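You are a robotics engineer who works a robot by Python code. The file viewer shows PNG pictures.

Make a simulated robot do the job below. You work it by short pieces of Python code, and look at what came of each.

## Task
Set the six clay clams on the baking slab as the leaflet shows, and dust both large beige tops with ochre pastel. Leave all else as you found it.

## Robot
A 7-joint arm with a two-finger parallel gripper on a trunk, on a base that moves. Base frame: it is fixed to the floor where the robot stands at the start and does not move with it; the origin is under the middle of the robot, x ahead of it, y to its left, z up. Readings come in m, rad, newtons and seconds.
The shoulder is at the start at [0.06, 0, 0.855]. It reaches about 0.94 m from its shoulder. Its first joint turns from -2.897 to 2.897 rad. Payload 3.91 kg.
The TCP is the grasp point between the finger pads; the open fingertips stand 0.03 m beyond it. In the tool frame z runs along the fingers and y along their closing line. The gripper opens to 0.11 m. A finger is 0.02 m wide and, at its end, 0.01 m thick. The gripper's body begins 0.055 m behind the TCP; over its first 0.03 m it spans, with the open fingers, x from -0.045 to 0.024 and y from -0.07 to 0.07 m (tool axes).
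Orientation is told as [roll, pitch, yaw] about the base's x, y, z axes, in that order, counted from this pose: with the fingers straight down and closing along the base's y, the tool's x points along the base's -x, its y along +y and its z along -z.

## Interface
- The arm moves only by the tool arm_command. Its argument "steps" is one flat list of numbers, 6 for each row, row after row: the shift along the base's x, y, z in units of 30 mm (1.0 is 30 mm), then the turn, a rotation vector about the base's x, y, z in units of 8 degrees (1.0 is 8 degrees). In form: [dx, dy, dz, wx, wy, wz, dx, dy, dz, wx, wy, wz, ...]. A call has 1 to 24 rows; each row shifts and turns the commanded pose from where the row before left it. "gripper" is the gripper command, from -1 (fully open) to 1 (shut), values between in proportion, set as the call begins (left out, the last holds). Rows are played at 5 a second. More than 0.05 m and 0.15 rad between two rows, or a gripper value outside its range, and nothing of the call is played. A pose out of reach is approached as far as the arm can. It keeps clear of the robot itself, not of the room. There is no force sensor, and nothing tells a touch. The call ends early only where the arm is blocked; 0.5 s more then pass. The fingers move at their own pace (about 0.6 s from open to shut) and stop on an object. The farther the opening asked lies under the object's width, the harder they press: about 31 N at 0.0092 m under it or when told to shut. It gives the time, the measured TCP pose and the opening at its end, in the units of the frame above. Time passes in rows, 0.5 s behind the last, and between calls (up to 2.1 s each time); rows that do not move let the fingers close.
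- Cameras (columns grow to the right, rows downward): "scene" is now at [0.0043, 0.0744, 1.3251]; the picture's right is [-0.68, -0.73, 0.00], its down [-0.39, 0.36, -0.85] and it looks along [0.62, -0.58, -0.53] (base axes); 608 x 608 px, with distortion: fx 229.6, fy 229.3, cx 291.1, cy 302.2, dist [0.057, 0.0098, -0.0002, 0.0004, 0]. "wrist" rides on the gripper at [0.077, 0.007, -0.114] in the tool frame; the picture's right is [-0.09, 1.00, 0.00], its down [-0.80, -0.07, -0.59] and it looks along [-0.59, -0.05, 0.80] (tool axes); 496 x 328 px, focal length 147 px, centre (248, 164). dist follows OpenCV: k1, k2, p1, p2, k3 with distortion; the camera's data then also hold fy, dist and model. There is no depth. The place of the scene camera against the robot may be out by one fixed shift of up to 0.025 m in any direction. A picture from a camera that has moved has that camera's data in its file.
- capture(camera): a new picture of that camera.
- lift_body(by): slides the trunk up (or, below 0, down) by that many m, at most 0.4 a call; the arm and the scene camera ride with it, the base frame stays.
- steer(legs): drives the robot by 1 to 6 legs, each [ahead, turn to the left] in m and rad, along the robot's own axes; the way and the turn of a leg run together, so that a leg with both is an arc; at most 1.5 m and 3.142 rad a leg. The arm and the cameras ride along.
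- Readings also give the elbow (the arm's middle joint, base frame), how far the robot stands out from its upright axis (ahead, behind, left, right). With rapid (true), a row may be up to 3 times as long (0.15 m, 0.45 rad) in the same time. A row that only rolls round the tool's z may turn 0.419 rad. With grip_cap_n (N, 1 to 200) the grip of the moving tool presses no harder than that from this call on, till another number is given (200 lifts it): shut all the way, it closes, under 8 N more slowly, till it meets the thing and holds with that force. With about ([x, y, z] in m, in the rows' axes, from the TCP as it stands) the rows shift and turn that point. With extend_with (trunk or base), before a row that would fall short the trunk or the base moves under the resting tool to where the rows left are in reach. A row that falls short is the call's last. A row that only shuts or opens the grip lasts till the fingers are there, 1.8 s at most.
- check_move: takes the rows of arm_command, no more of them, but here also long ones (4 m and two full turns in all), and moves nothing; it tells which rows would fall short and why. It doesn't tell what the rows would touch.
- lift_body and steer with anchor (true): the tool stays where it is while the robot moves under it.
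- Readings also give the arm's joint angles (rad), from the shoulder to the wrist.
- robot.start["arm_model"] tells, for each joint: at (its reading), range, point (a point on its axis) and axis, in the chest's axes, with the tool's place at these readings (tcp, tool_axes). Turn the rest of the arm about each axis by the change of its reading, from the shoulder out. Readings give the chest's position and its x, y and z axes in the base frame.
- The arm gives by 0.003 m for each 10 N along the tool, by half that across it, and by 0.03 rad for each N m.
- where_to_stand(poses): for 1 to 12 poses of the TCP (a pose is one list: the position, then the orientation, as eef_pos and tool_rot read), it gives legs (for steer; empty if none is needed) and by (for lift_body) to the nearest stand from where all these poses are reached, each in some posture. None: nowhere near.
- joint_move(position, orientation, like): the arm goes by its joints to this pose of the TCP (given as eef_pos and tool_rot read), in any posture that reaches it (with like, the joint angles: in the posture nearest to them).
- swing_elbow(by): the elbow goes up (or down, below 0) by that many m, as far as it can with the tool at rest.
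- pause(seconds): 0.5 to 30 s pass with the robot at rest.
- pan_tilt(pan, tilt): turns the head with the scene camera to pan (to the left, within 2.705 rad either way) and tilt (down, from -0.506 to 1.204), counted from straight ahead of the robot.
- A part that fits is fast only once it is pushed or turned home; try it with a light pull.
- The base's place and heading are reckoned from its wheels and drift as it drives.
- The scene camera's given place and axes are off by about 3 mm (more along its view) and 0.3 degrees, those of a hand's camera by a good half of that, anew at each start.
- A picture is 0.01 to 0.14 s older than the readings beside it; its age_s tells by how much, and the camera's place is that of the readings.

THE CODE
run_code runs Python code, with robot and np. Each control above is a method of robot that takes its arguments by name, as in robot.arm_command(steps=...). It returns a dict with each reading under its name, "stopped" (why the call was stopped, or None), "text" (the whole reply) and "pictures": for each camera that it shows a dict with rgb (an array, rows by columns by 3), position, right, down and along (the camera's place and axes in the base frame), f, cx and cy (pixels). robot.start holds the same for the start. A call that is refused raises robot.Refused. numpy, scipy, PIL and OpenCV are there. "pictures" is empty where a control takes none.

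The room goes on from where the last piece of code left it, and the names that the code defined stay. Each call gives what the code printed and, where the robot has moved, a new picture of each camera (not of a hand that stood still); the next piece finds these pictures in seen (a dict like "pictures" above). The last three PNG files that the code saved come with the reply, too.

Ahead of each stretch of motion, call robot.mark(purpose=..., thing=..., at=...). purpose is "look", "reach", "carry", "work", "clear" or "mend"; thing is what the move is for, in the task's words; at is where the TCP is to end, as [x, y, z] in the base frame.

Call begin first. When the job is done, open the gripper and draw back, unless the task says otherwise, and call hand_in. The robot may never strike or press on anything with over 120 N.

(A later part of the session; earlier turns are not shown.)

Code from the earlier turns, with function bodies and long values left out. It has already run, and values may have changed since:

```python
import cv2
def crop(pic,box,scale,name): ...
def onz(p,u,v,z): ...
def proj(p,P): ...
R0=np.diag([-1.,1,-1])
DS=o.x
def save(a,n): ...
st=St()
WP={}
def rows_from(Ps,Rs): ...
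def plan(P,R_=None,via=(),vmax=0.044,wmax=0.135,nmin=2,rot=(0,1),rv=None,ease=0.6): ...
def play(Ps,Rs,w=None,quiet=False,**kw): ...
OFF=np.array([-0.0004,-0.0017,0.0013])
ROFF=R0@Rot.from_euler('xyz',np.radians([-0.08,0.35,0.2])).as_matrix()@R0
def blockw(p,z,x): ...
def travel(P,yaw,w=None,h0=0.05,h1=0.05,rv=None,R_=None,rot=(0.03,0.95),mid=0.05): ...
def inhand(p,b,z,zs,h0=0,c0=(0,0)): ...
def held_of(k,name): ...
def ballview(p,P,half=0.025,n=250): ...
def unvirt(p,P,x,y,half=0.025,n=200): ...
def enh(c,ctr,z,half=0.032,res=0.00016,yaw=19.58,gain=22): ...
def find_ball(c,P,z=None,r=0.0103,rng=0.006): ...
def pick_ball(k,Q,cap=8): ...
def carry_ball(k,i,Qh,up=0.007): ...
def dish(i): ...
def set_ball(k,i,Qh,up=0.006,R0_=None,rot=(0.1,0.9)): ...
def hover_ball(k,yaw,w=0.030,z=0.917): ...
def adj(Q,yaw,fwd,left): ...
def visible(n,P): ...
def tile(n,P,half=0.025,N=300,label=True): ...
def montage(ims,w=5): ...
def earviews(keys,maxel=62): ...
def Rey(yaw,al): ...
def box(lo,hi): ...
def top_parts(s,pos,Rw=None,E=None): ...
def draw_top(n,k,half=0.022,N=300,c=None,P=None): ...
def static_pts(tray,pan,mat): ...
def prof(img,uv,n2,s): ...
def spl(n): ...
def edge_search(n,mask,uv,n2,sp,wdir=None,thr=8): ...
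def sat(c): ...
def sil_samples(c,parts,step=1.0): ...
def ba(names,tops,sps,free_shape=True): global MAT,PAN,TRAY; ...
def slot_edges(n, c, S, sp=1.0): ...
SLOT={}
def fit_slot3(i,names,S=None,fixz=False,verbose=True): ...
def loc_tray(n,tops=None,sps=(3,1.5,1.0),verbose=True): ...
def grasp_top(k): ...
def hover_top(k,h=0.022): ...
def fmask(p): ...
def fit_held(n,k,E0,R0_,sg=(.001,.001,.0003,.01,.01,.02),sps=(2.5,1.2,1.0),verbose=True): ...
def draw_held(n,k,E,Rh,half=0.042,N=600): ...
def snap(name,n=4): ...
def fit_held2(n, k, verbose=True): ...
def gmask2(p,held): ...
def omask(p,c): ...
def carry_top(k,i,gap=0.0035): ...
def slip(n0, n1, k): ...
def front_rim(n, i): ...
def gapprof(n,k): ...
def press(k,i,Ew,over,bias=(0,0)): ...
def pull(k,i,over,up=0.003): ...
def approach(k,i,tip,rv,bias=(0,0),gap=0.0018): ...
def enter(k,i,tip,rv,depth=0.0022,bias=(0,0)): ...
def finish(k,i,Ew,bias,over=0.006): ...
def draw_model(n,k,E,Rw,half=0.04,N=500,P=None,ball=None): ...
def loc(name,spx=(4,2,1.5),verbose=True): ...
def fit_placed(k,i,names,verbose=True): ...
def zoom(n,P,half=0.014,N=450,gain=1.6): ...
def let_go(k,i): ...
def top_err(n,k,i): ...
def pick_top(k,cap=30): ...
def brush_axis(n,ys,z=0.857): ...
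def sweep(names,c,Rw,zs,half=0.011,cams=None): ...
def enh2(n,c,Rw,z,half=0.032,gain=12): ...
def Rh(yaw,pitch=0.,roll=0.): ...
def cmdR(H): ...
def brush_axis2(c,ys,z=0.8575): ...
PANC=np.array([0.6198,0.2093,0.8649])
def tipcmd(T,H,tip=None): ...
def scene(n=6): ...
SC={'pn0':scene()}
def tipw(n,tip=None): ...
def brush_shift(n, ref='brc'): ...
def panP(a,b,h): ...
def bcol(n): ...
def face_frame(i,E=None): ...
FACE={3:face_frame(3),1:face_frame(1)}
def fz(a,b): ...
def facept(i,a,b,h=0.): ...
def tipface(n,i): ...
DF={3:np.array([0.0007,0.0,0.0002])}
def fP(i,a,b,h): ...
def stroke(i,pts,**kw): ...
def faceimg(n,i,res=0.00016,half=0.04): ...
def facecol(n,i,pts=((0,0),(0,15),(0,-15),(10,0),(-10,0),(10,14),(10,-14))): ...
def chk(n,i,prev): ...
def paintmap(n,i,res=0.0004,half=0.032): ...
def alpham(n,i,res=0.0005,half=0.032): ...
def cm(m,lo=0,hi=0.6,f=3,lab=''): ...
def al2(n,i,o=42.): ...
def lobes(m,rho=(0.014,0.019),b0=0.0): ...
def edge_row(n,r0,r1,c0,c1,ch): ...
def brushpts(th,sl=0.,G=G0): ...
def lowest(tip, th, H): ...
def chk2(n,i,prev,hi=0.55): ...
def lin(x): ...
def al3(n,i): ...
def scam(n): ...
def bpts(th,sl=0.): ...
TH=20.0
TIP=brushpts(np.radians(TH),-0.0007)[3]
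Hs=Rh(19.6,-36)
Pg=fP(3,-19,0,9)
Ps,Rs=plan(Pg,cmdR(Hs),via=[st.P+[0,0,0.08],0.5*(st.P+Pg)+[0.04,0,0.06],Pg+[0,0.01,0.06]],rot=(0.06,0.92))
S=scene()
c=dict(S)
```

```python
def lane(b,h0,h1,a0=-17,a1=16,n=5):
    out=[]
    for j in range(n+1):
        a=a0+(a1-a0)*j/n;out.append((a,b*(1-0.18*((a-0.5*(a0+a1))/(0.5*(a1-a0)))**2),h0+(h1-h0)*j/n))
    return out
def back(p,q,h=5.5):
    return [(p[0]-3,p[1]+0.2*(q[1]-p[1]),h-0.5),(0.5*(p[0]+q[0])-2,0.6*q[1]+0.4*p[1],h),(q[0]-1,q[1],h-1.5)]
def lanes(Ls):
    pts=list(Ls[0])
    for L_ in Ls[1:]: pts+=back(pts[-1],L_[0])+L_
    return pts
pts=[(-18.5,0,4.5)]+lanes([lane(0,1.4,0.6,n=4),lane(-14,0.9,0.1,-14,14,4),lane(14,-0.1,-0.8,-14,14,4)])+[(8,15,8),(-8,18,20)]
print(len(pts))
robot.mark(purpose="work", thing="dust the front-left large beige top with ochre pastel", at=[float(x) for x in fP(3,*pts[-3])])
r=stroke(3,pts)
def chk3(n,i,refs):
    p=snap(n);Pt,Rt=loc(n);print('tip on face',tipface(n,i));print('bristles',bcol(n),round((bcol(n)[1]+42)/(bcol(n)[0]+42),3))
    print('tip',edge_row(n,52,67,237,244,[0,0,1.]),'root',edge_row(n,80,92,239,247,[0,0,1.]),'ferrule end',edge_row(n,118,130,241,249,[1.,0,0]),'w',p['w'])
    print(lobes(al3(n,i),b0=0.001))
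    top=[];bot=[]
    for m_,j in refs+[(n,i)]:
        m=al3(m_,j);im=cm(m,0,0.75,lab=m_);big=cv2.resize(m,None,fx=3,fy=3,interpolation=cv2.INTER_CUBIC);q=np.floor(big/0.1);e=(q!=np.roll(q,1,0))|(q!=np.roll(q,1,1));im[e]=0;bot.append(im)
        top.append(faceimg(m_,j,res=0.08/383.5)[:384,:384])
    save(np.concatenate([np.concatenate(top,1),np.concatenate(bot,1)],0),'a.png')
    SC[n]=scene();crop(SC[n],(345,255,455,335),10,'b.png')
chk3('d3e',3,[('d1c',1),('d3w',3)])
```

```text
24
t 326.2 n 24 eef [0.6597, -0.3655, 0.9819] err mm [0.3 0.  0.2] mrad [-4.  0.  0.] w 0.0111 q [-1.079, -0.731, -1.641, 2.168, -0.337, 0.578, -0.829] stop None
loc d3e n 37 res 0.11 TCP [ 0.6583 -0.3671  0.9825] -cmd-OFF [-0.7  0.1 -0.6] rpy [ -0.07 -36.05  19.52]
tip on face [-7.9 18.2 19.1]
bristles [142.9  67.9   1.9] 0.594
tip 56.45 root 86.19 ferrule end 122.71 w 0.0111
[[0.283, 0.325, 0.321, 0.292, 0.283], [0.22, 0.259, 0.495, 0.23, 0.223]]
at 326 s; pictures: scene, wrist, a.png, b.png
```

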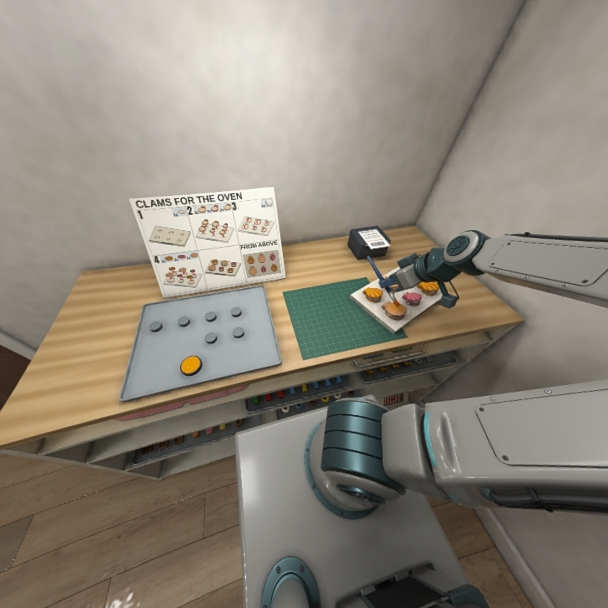

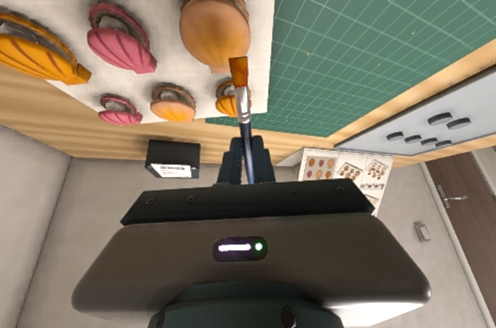

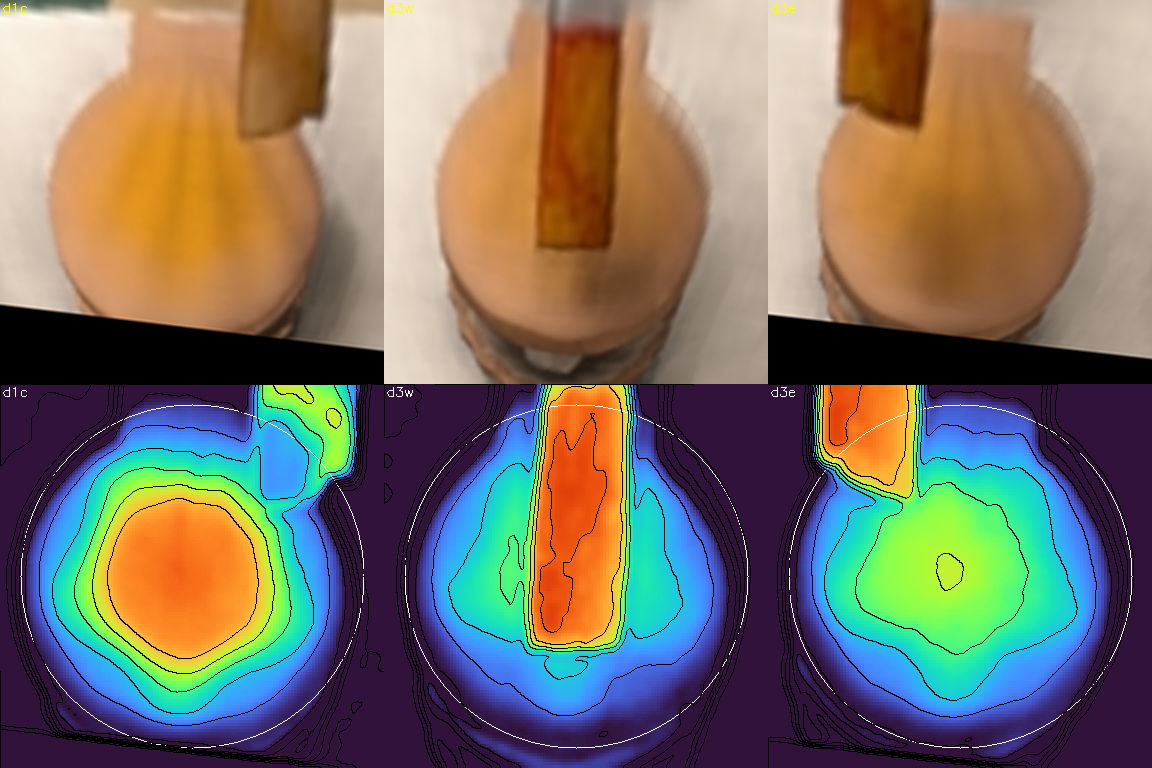

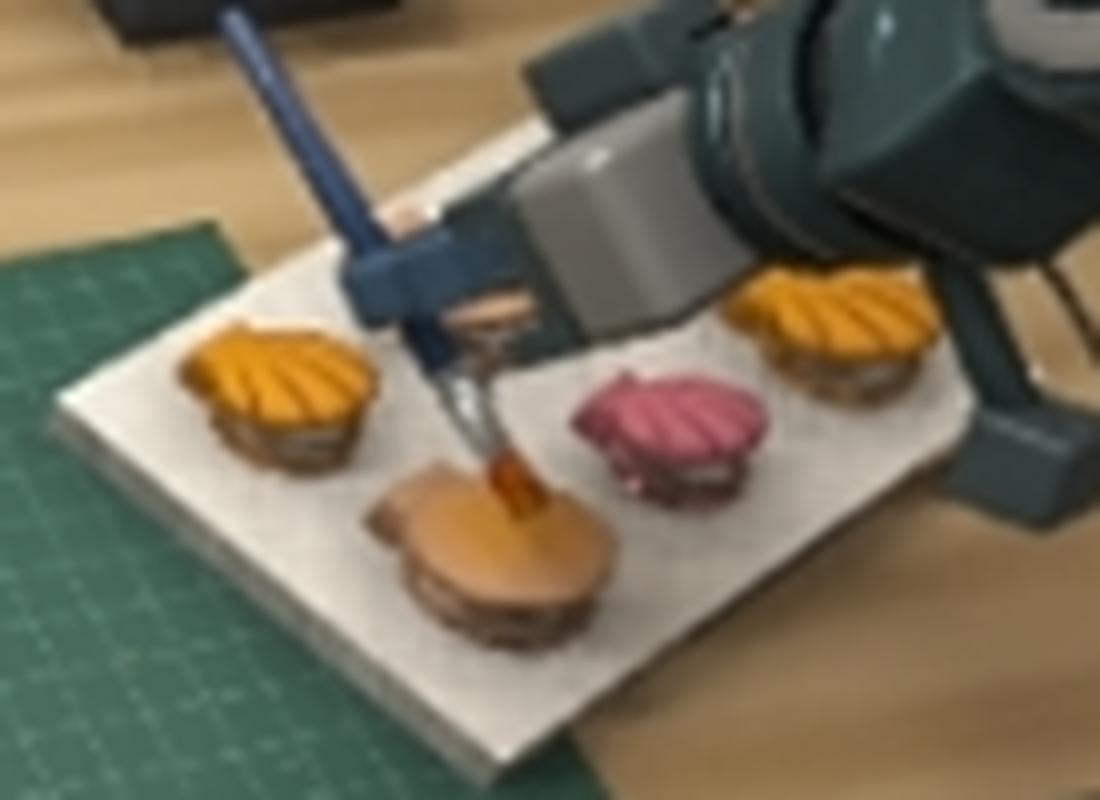

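```python
TH=23.3;TIP=brushpts(np.radians(TH),-0.0012)[3];print(TIP,tipface('d3e',3))
pts=[(-15,11,14),(-18,4,8),(-17.5,2,4)]+lanes([lane(2,1.4,0.4,-16,14,5),lane(-2,0.4,-0.6,-16,14,5)])+[(9,3,8),(-8,16,20)]
r=stroke(3,pts)
chk3('d3f',3,[('d1c',1),('d3e',3)])
```

```text
[-0.07516877 -0.0006     -0.02680357] [-10.8  18.2  22.9]
t 330.7 n 20 eef [0.6618, -0.3663, 0.9776] err mm [-0.3  0.4 -0.5] mrad [-4.  0.  0.] w 0.0111 q [-1.094, -0.731, -1.663, 2.166, -0.332, 0.564, -0.84] stop None
loc d3f n 36 res 0.11 TCP [ 0.6599 -0.3688  0.9785] -cmd-OFF [-1.8 -0.5 -0.9] rpy [ -0.07 -36.06  19.42]
tip on face [-9.  16.1 18.7]
bristles [142.2  81.   11.7] 0.668
tip 57.51 root 87.75 ferrule end 123.8 w 0.0111
[[0.529, 0.61, 0.519, 0.467, 0.431], [0.446, 0.568, 0.494, 0.301, 0.285]]
at 331 s; pictures: scene, wrist, a.png, b.png
```

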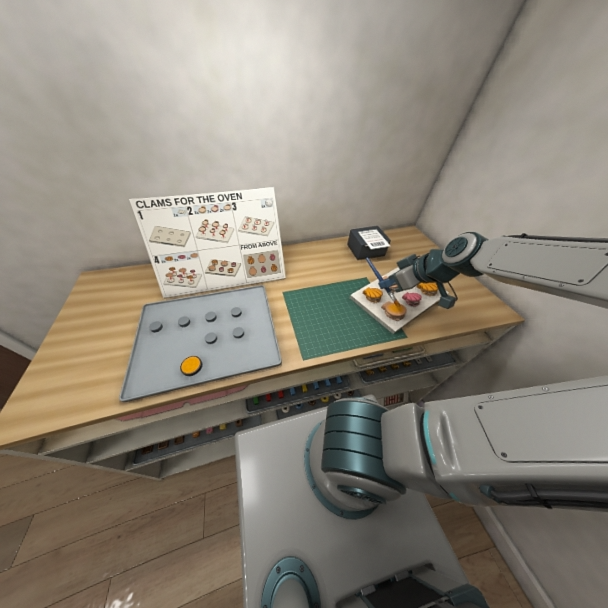

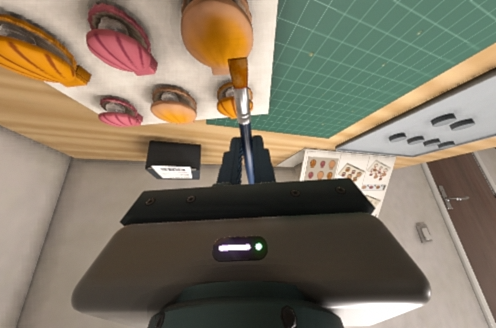

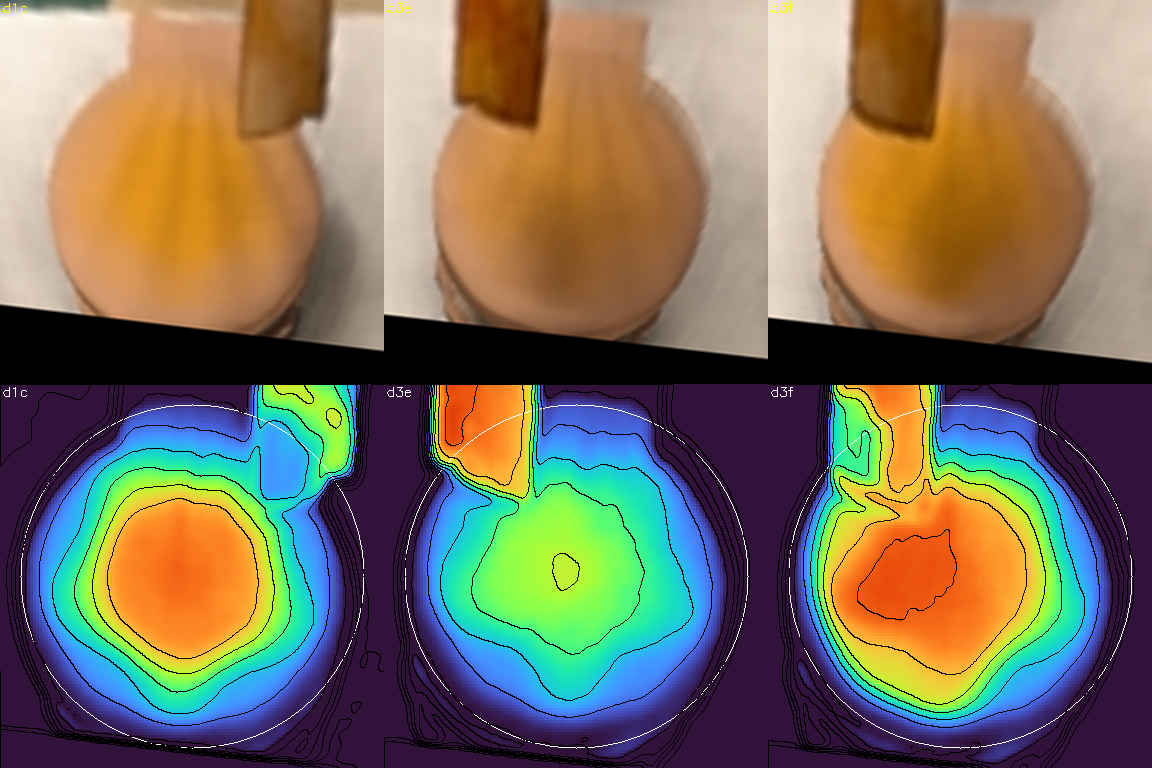

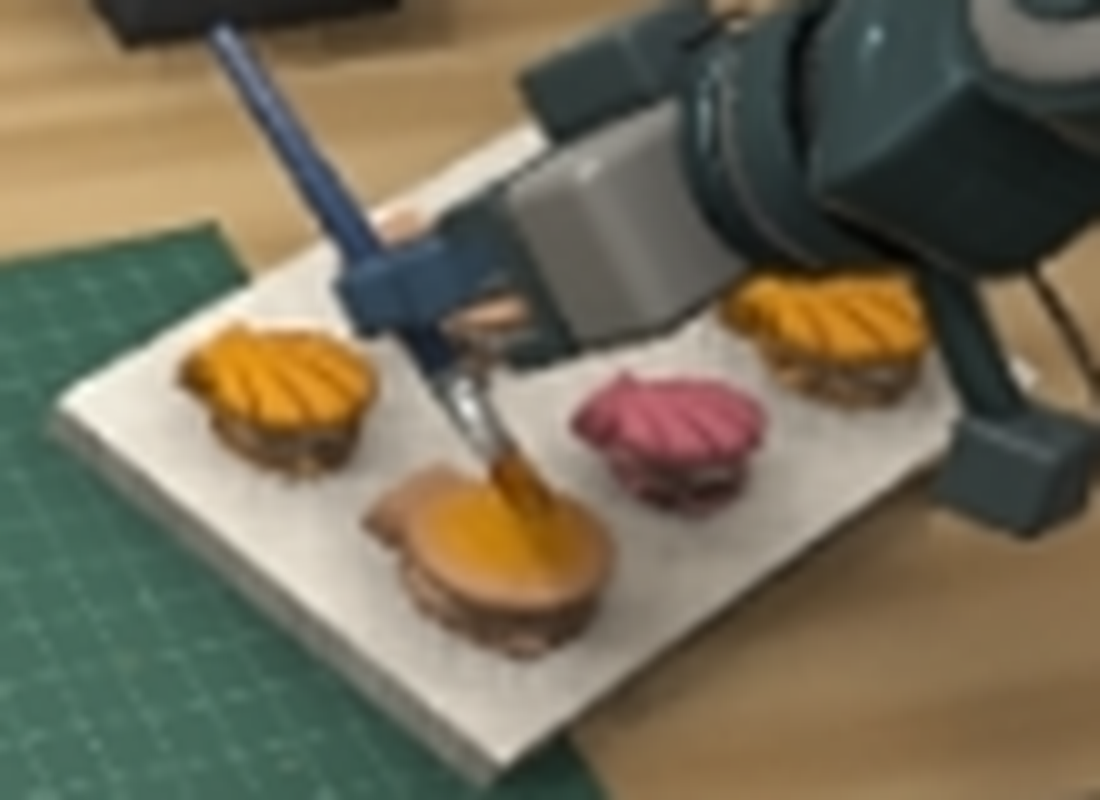

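```python
TH=25.5;TIP=brushpts(np.radians(TH),-0.0016)[3];print(TIP,tipface('d3f',3))
pts=[(-15,6,15),(-17,-5,9),(-16,-9,4.5)]+lanes([lane(-11,1.7,0.7,-14,15,5),lane(-12,0.7,-0.3,-14,15,5)])+[(10,-12,8),(-4,-19,20)]
r=stroke(3,pts)
chk3('d3g',3,[('d1c',1),('d3f',3)])
```

```text
[-0.07454039 -0.0006     -0.02384449] [-10.8  16.1  21.3]
t 335.2 n 20 eef [0.6791, -0.3975, 0.976] err mm [0.3 0.4 1.9] mrad [-4.  0.  0.] w 0.0111 q [-1.178, -0.78, -1.735, 2.059, -0.367, 0.611, -0.846] stop None
loc d3g n 35 res 0.03 TCP [ 0.6768 -0.399   0.9748] -cmd-OFF [-1.6  0.6 -0.6] rpy [ -0.13 -36.1   19.54]
tip on face [ -4.5 -18.1  18.7]
bristles [136.7  82.2  19.2] 0.695
tip 57.64 root 89.32 ferrule end 122.72 w 0.0111
[[0.63, 0.635, 0.599, 0.579, 0.618], [0.588, 0.583, 0.508, 0.474, 0.579]]
at 335 s; pictures: scene, wrist, a.png, b.png
```

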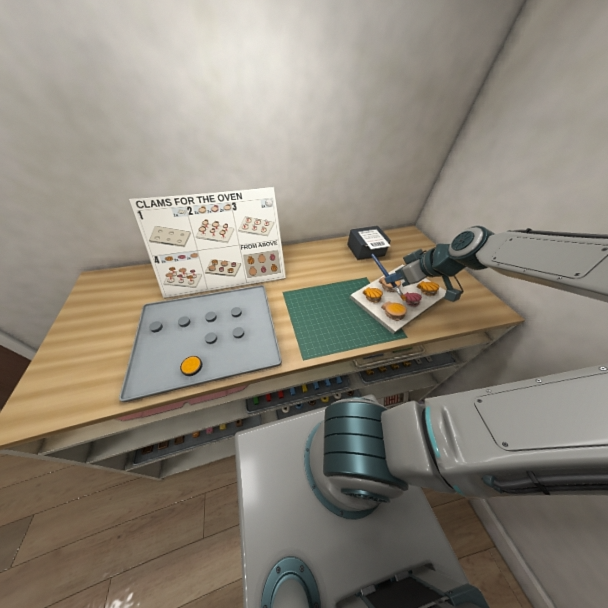

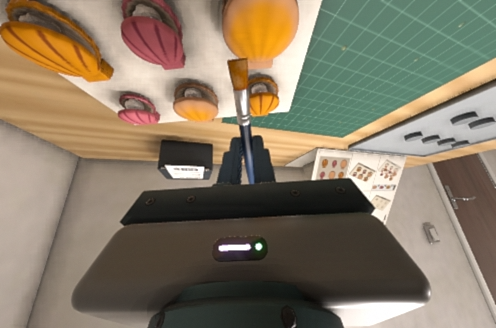

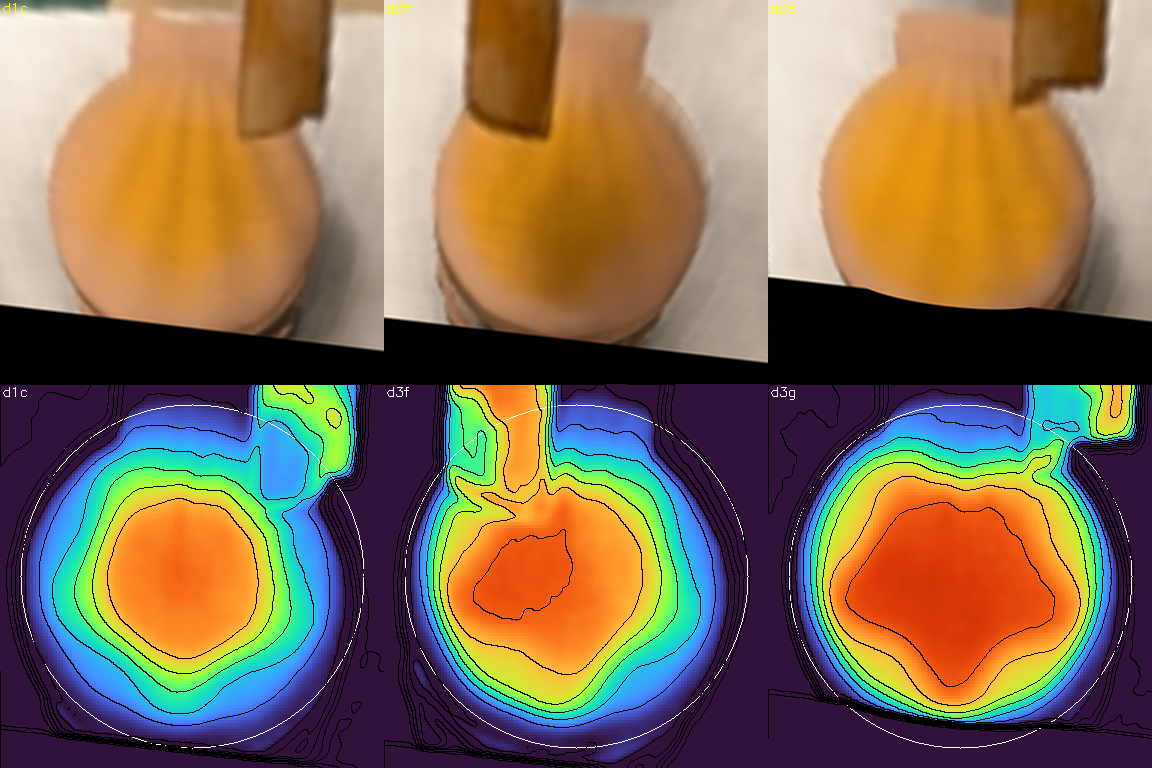

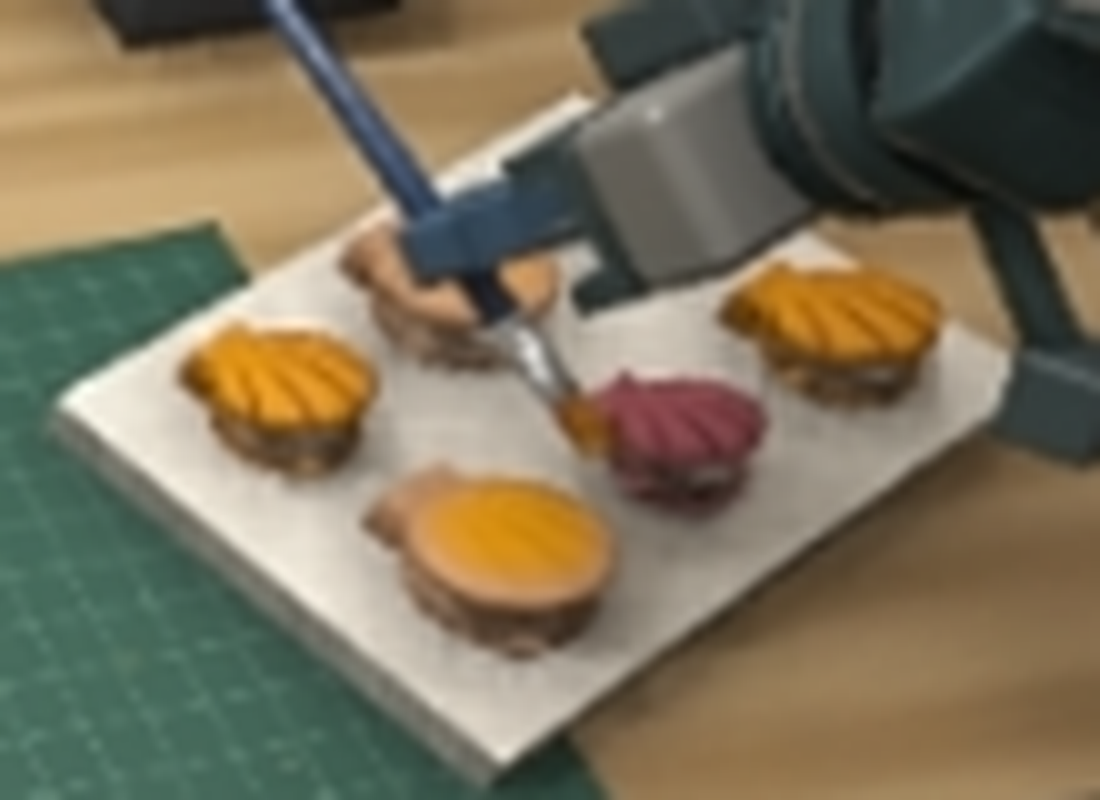

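```python
TH=27.6;TIP=brushpts(np.radians(TH),-0.0020)[3];print(TIP,tipface('d3g',3))
def seg(p,q,n): return [tuple(np.array(p,float)+(np.array(q,float)-np.array(p,float))*j/n) for j in range(n+1)]
pts=[(-4,-14,13),(-1,-8,5)]+lanes([seg((1,-7,1.3),(20,-7,0.1),4),seg((1,7,0.2),(20,7,-1.0),4)])+[(13,-2,9),(-4,-19,20)]
r=stroke(3,pts)
chk3('d3h',3,[('d1c',1),('d3g',3)])
```

```text
[-0.07381863 -0.0006     -0.02106104] [ -6.1 -18.1  21.2]
t 339.7 n 17 eef [0.6819, -0.3973, 0.972] err mm [2.1 0.2 0.5] mrad [-4.  0.  0.] w 0.0111 q [-1.19, -0.787, -1.744, 2.059, -0.38, 0.602, -0.836] stop None
loc d3h n 35 res 0.08 TCP [ 0.6791 -0.3995  0.971 ] -cmd-OFF [-0.2 -0.3 -1.7] rpy [ -0.11 -36.09  19.59]
tip on face [ -3.3 -19.4  18.1]
bristles [131.8  80.1  21.3] 0.703
tip 59.81 root 91.38 ferrule end 125.33 w 0.0111
[[0.634, 0.635, 0.644, 0.624, 0.621], [0.594, 0.584, 0.571, 0.578, 0.585]]
at 340 s; pictures: scene, wrist, a.png, b.png
```

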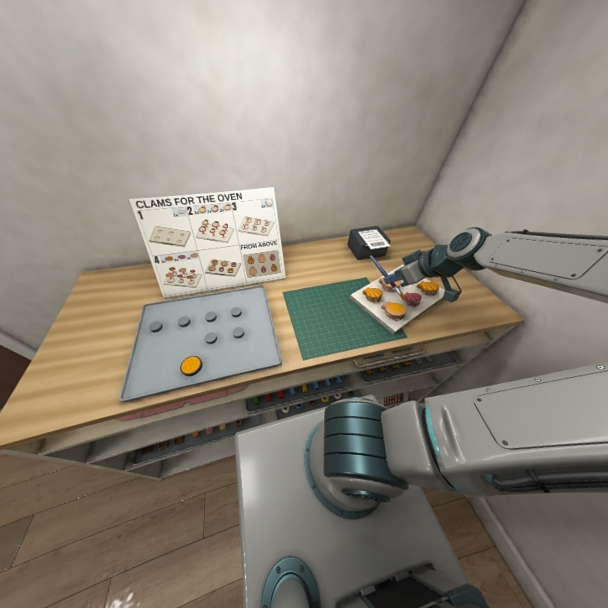

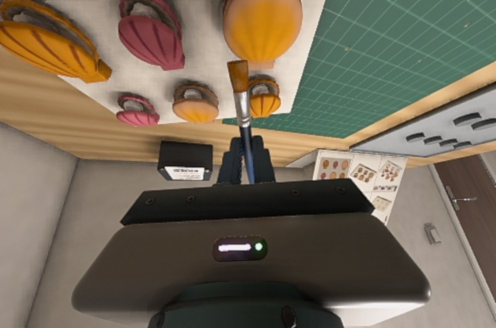

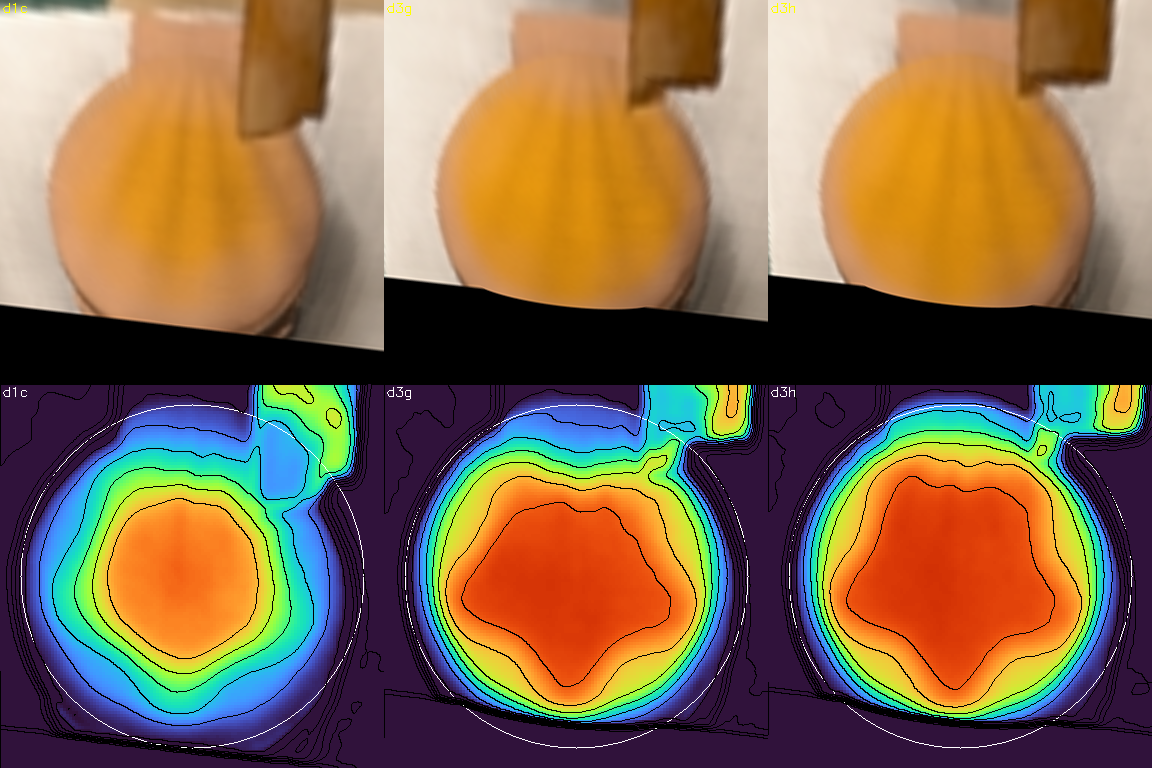

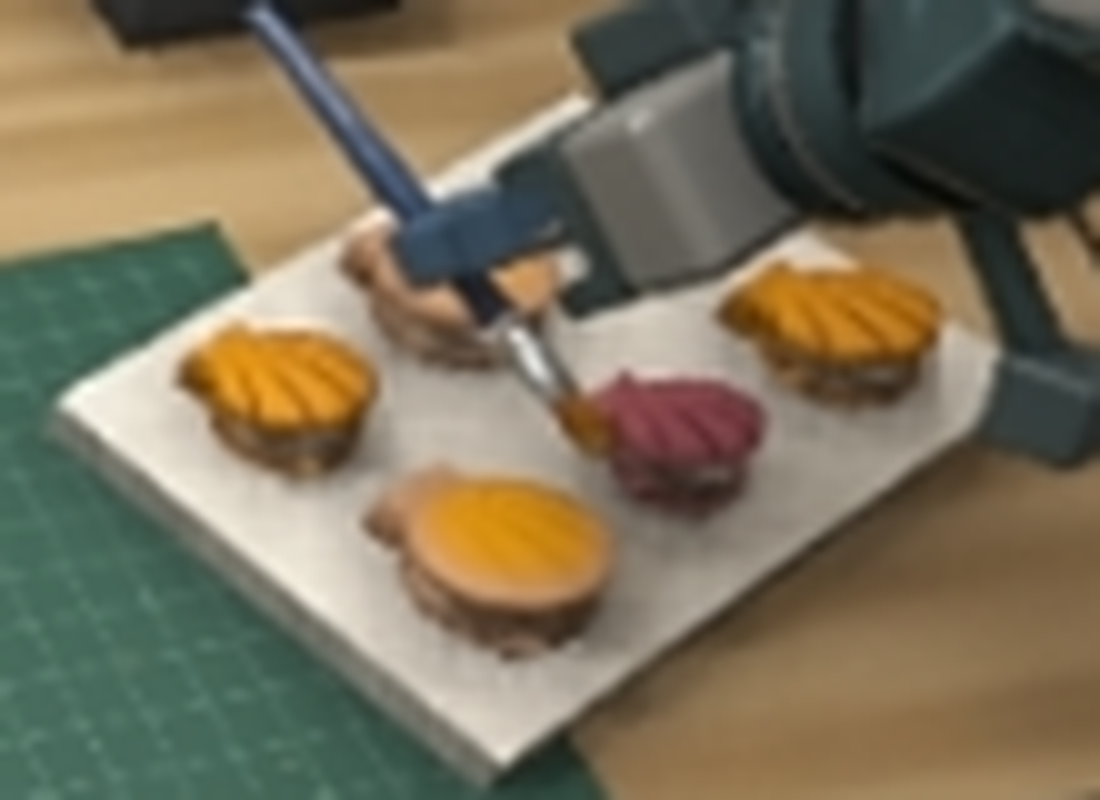

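```python
TH=30.2;TIP=brushpts(np.radians(TH),-0.0025)[3];print(TIP)
Hs=Rh(19.6,-41);DF[1]=np.array([0.0005,0.0,0.0003])
Pg=fP(1,-18,7,9)
Ps,Rs=plan(Pg,cmdR(Hs),via=[st.P+[0.01,-0.005,0.025],Pg+[-0.015,0.007,0.03]],nmin=5)
for P_,R_ in zip(Ps,Rs):
    H_=R_@ROFF@R0.T;print(np.round(P_,3),'tip',np.round(P_+OFF+H_@TIP,3))
c=robot.check_move(steps=rows_from(Ps,Rs));print(c['text'])
if 'every row' in c['text']:
    robot.mark(purpose="carry", thing="loaded brush to the back-middle large beige top", at=[float(x) for x in Pg])
    r=play(Ps,Rs)
    chk3('d1w',1,[('d3h',3),('d1c',1)])
    save(WP['d1w']['rgb'][0:170,90:380].repeat(4,0).repeat(4,1),'c.png')
```

```text
[-0.07278298 -0.0006     -0.0176754 ]
[ 0.69  -0.402  0.983] tip [ 0.645 -0.42   0.926]
[ 0.709 -0.41   0.989] tip [ 0.665 -0.428  0.931]
[ 0.734 -0.421  0.986] tip [ 0.691 -0.438  0.928]
[ 0.752 -0.429  0.977] tip [ 0.71  -0.446  0.918]
[ 0.762 -0.433  0.965] tip [ 0.721 -0.45   0.905]
every row is in reach
t 341.1 n 5 eef [0.7624, -0.4325, 0.9651] err mm [0.4 0.6 0. ] mrad [-2.  1. -7.] w 0.0111 q [-1.436, -0.909, -1.868, 1.82, -0.389, 0.599, -0.843] stop None
loc d1w n 22 res 0.08 TCP [ 0.762  -0.4349  0.9641] -cmd-OFF [ 0.4 -0.2 -2.2] rpy [  0.13 -41.1   19.22]
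tip on face [-16.7   6.9   6.9]
bristles [146.1  89.2  24. ] 0.698
tip 59.53 root 91.38 ferrule end 126.57 w 0.0111
[[0.41, 0.347, 0.604, 0.41, 0.385], [0.231, 0.283, 0.545, 0.236, 0.234]]
at 341 s; pictures: scene, wrist, a.png, b.png, c.png
```

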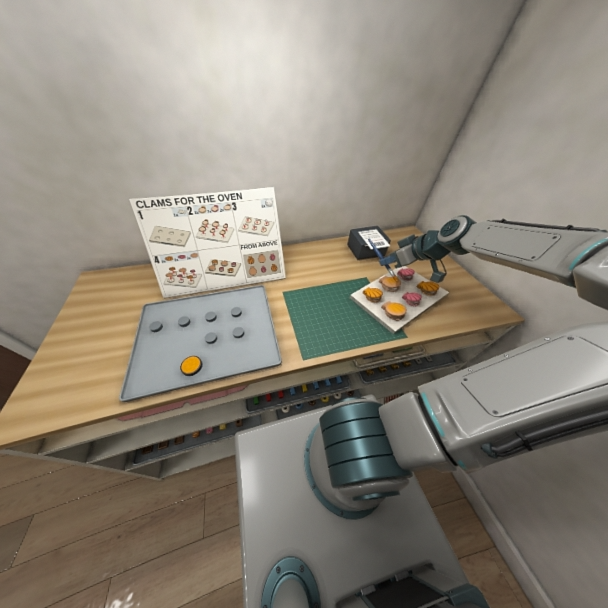

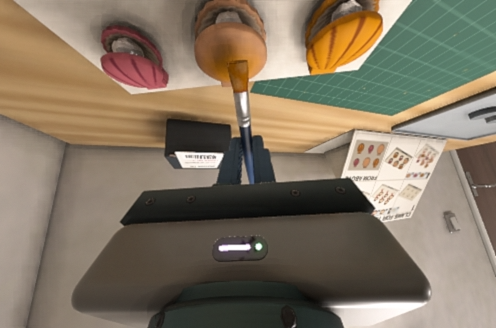

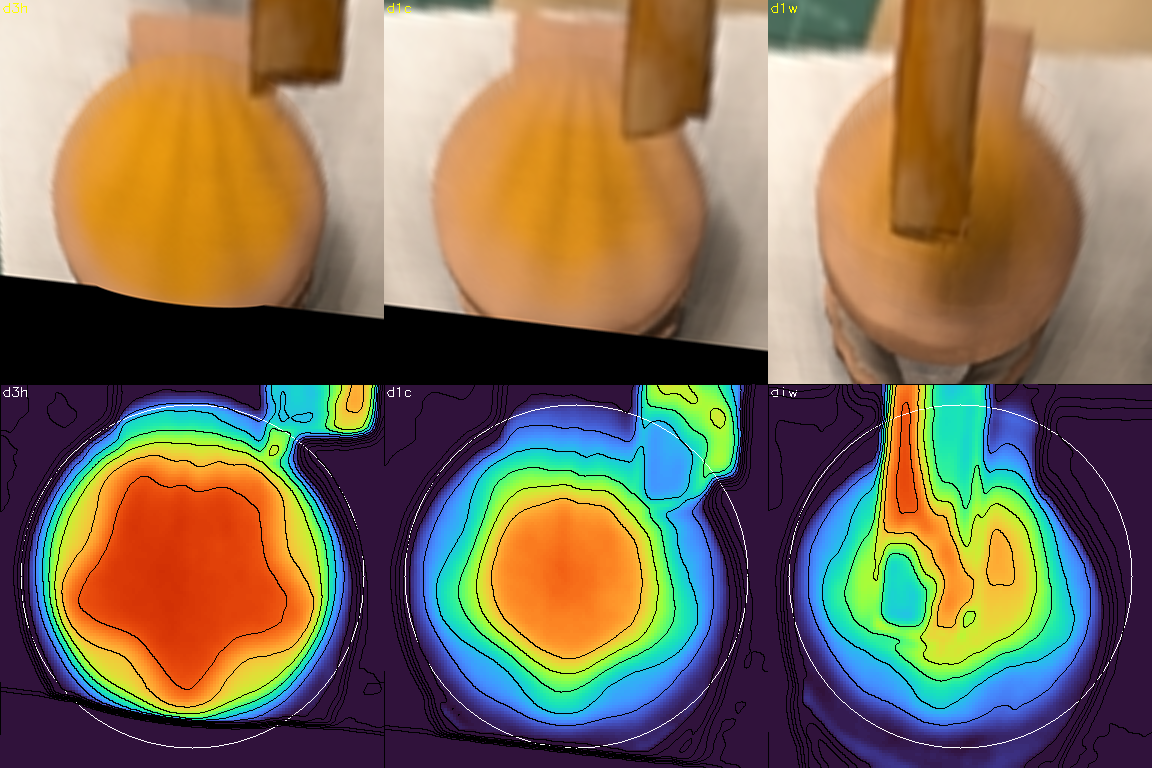

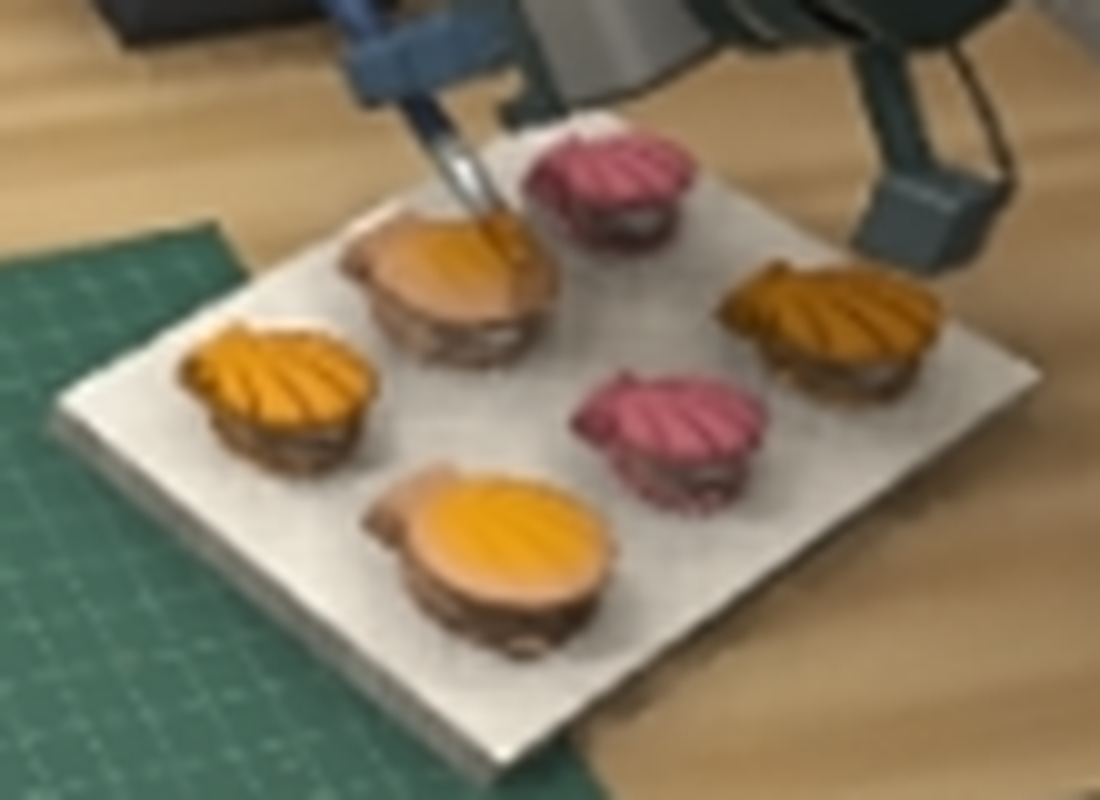

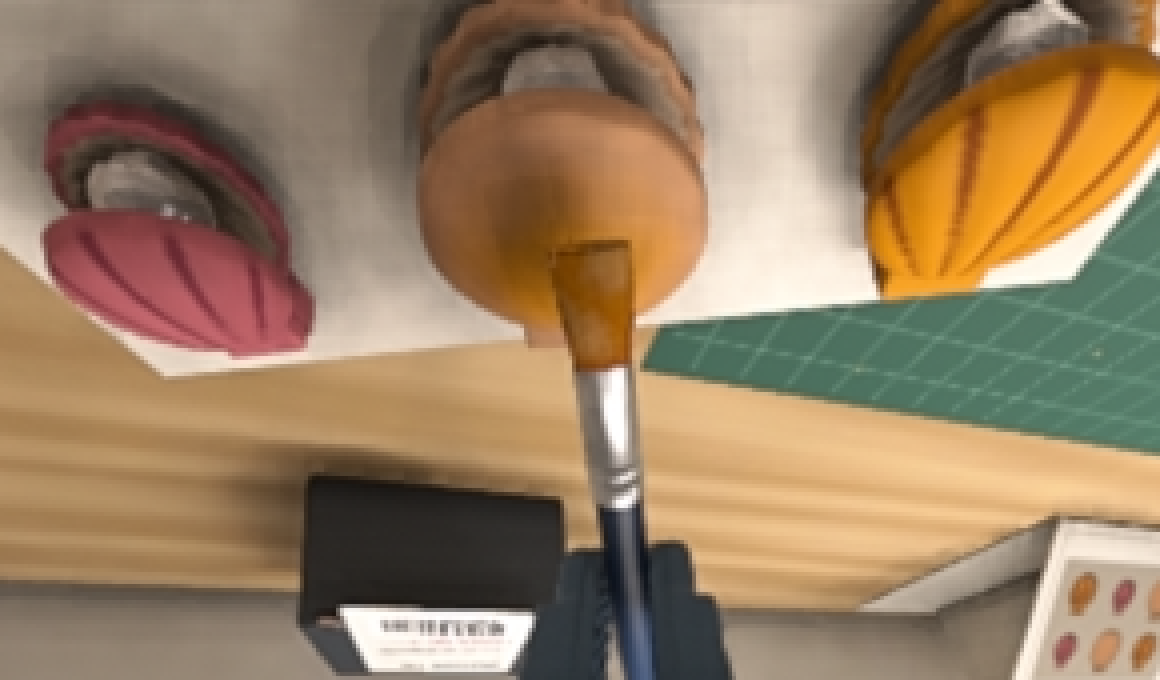

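```python
FACE[1]=(face_frame(1)[0]+Rey(SLOT[1][3],0)@[0.0003,-0.0003,0],FACE[1][1])
pts=[(-17,6,4.5)]+lanes([lane(9,2.2,0.9,-16,19,6),lane(-10,0.9,-0.4,-16,19,6)])+[(12,-12,9),(-5,-19,20)]
robot.mark(purpose="work", thing="dust the back-middle large beige top with ochre pastel", at=[float(x) for x in fP(1,*pts[-3])])
r=stroke(1,pts)
chk3('d1d',1,[('d3h',3),('d1c',1)])
```

```text
t 345.6 n 20 eef [0.7838, -0.4501, 0.9728] err mm [-0.   1.3 -0.1] mrad [-3.  3. -7.] w 0.0111 q [-1.497, -0.939, -1.88, 1.71, -0.405, 0.658, -0.836] stop None
loc d1d n 20 res 0.11 TCP [ 0.7831 -0.4525  0.9725] -cmd-OFF [-0.3  0.6 -1.7] rpy [  0.15 -41.08  19.21]
tip on face [ -4.2 -18.1  18.4]
bristles [130.9 100.7  68.5] 0.825
tip 59.84 root 91.88 ferrule end 126.3 w 0.0111
[[0.456, 0.572, 0.608, 0.518, 0.466], [0.309, 0.419, 0.511, 0.354, 0.299]]
at 346 s; pictures: scene, wrist, a.png, b.png
```

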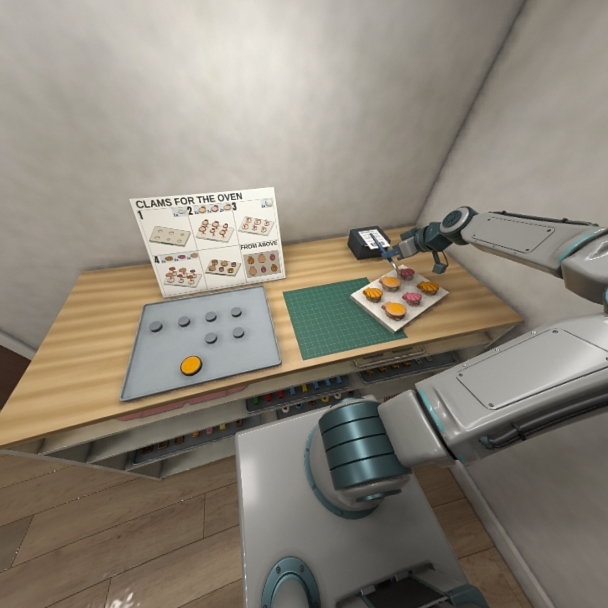

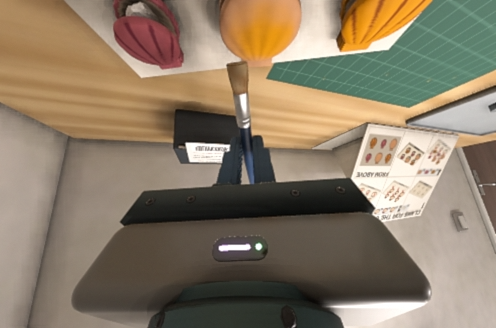

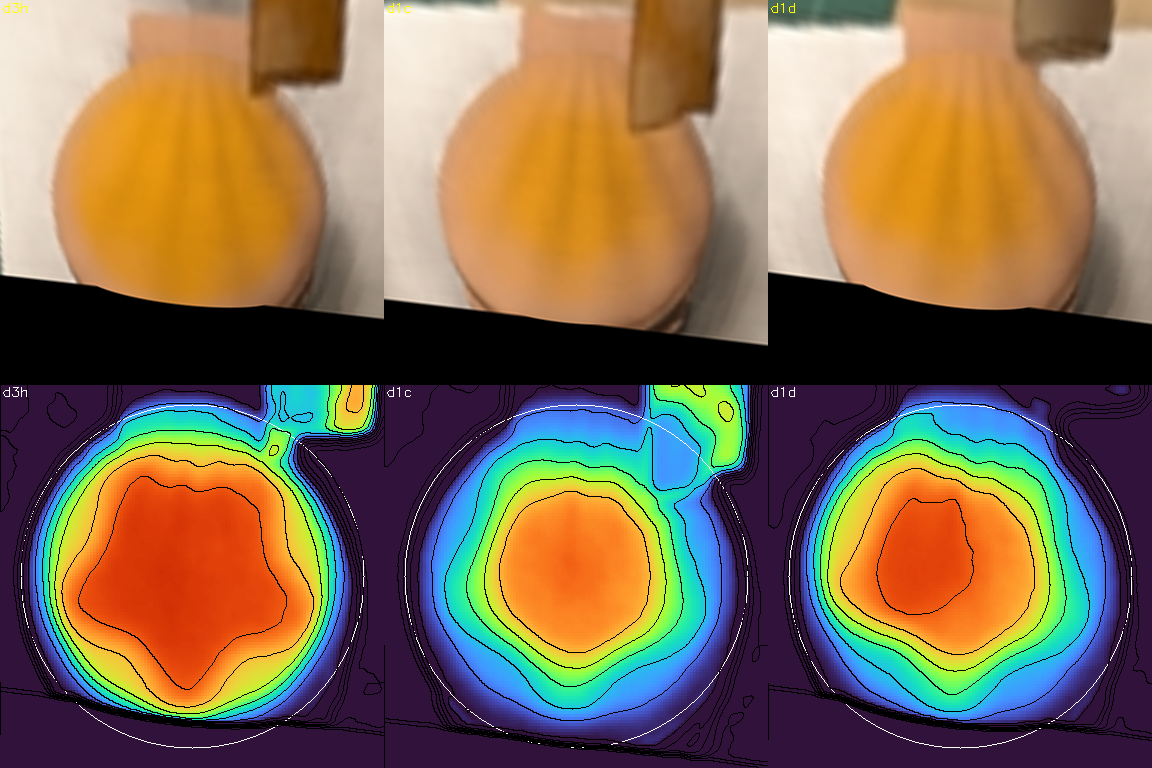

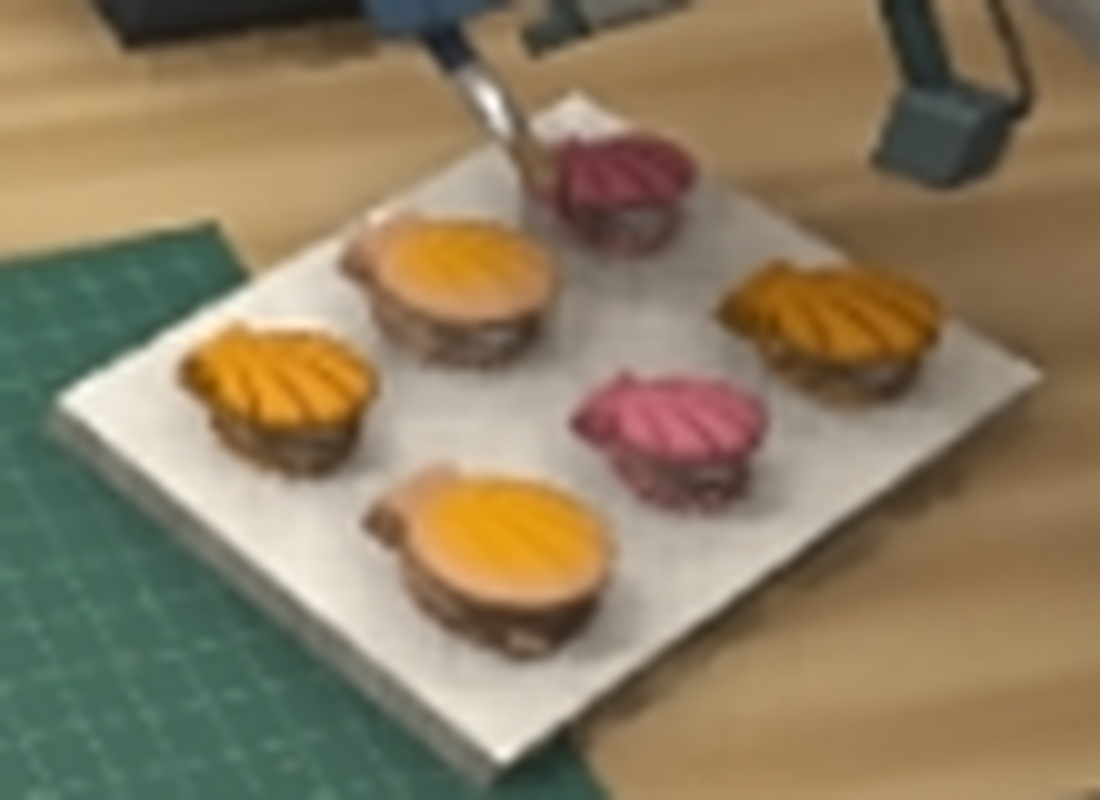

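```python
TH=30.9;TIP=brushpts(np.radians(TH),-0.0026)[3];print(TIP)
Hp=Rh(-30,-36)
Pg=panP(-0.008,0,0.010)
Ps,Rs=plan(Pg,cmdR(Hp),via=[st.P+[0,0.01,0.06],0.5*(st.P+Pg)+[0.03,0,0.05],Pg+[0,-0.01,0.06]],rot=(0.06,0.92))
print(np.round([(P_+OFF+R_@ROFF@R0.T@TIP)[2] for P_,R_ in zip(Ps,Rs)],3))
c=robot.check_move(steps=rows_from(Ps,Rs));print(c['text'])
if 'every row' in c['text']:
    robot.mark(purpose="carry", thing="brush to the ochre pastel", at=[float(x) for x in Pg])
    r=play(Ps,Rs)
    p=snap('pn6');Pt,Rt=loc_tray('pn6',tops=[]);print('tip-pan',np.round((tipw('pn6')-PANC)*1000,1),bcol('pn6'))
    SC['pn6']=scene()
    ims=[]
    for n,ths,sl in(('pn3',[14.6,18.6,22.6],-0.0007),('pn6',[27,31,35],-0.0026)):
        c=scam(n);p=WP[n];x0,y0=175,285;f=10
        im=cv2.resize(SC[n]['rgb'][y0:y0+95,x0:x0+50],None,fx=f,fy=f,interpolation=cv2.INTER_CUBIC).copy()
        for th,col in zip(ths,[(255,0,0),(0,255,0),(0,255,255)]):
            for uv in proj(c,np.r_[bpts(th,sl)@(p['Rt']@R0.T).T+p['Pt'],[PANC]]):
                cv2.circle(im,tuple(np.round((uv-[x0,y0]+.5)*f).astype(int)),2,col,-1)
        ims.append(im)
    save(np.concatenate(ims,1),'a.png')
```

```text
[-0.07251268 -0.0006     -0.01676948]
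[0.931 0.941 0.946 0.948 0.948 0.948 0.946 0.944 0.942 0.939 0.935 0.93
 0.924 0.917 0.907 0.894 0.875]
every row is in reach
t 350.7 n 17 eef [0.6576, 0.1921, 0.9319] err mm [1.8 2.2 1.6] mrad [0. 4. 3.] w 0.0111 q [-0.668, 0.38, 0.394, 2.117, -1.021, 0.963, 2.278] stop None
loc_tray pn6 131 d [-2.1  1.6 -1.7 -0.3 -4.7  2.3] res 0.09 TCP [0.6548 0.1914 0.9304]
tip-pan [-7.2  5.9  9.1] [125.6  96.7  65.9]
at 351 s; pictures: scene, wrist, a.png
```

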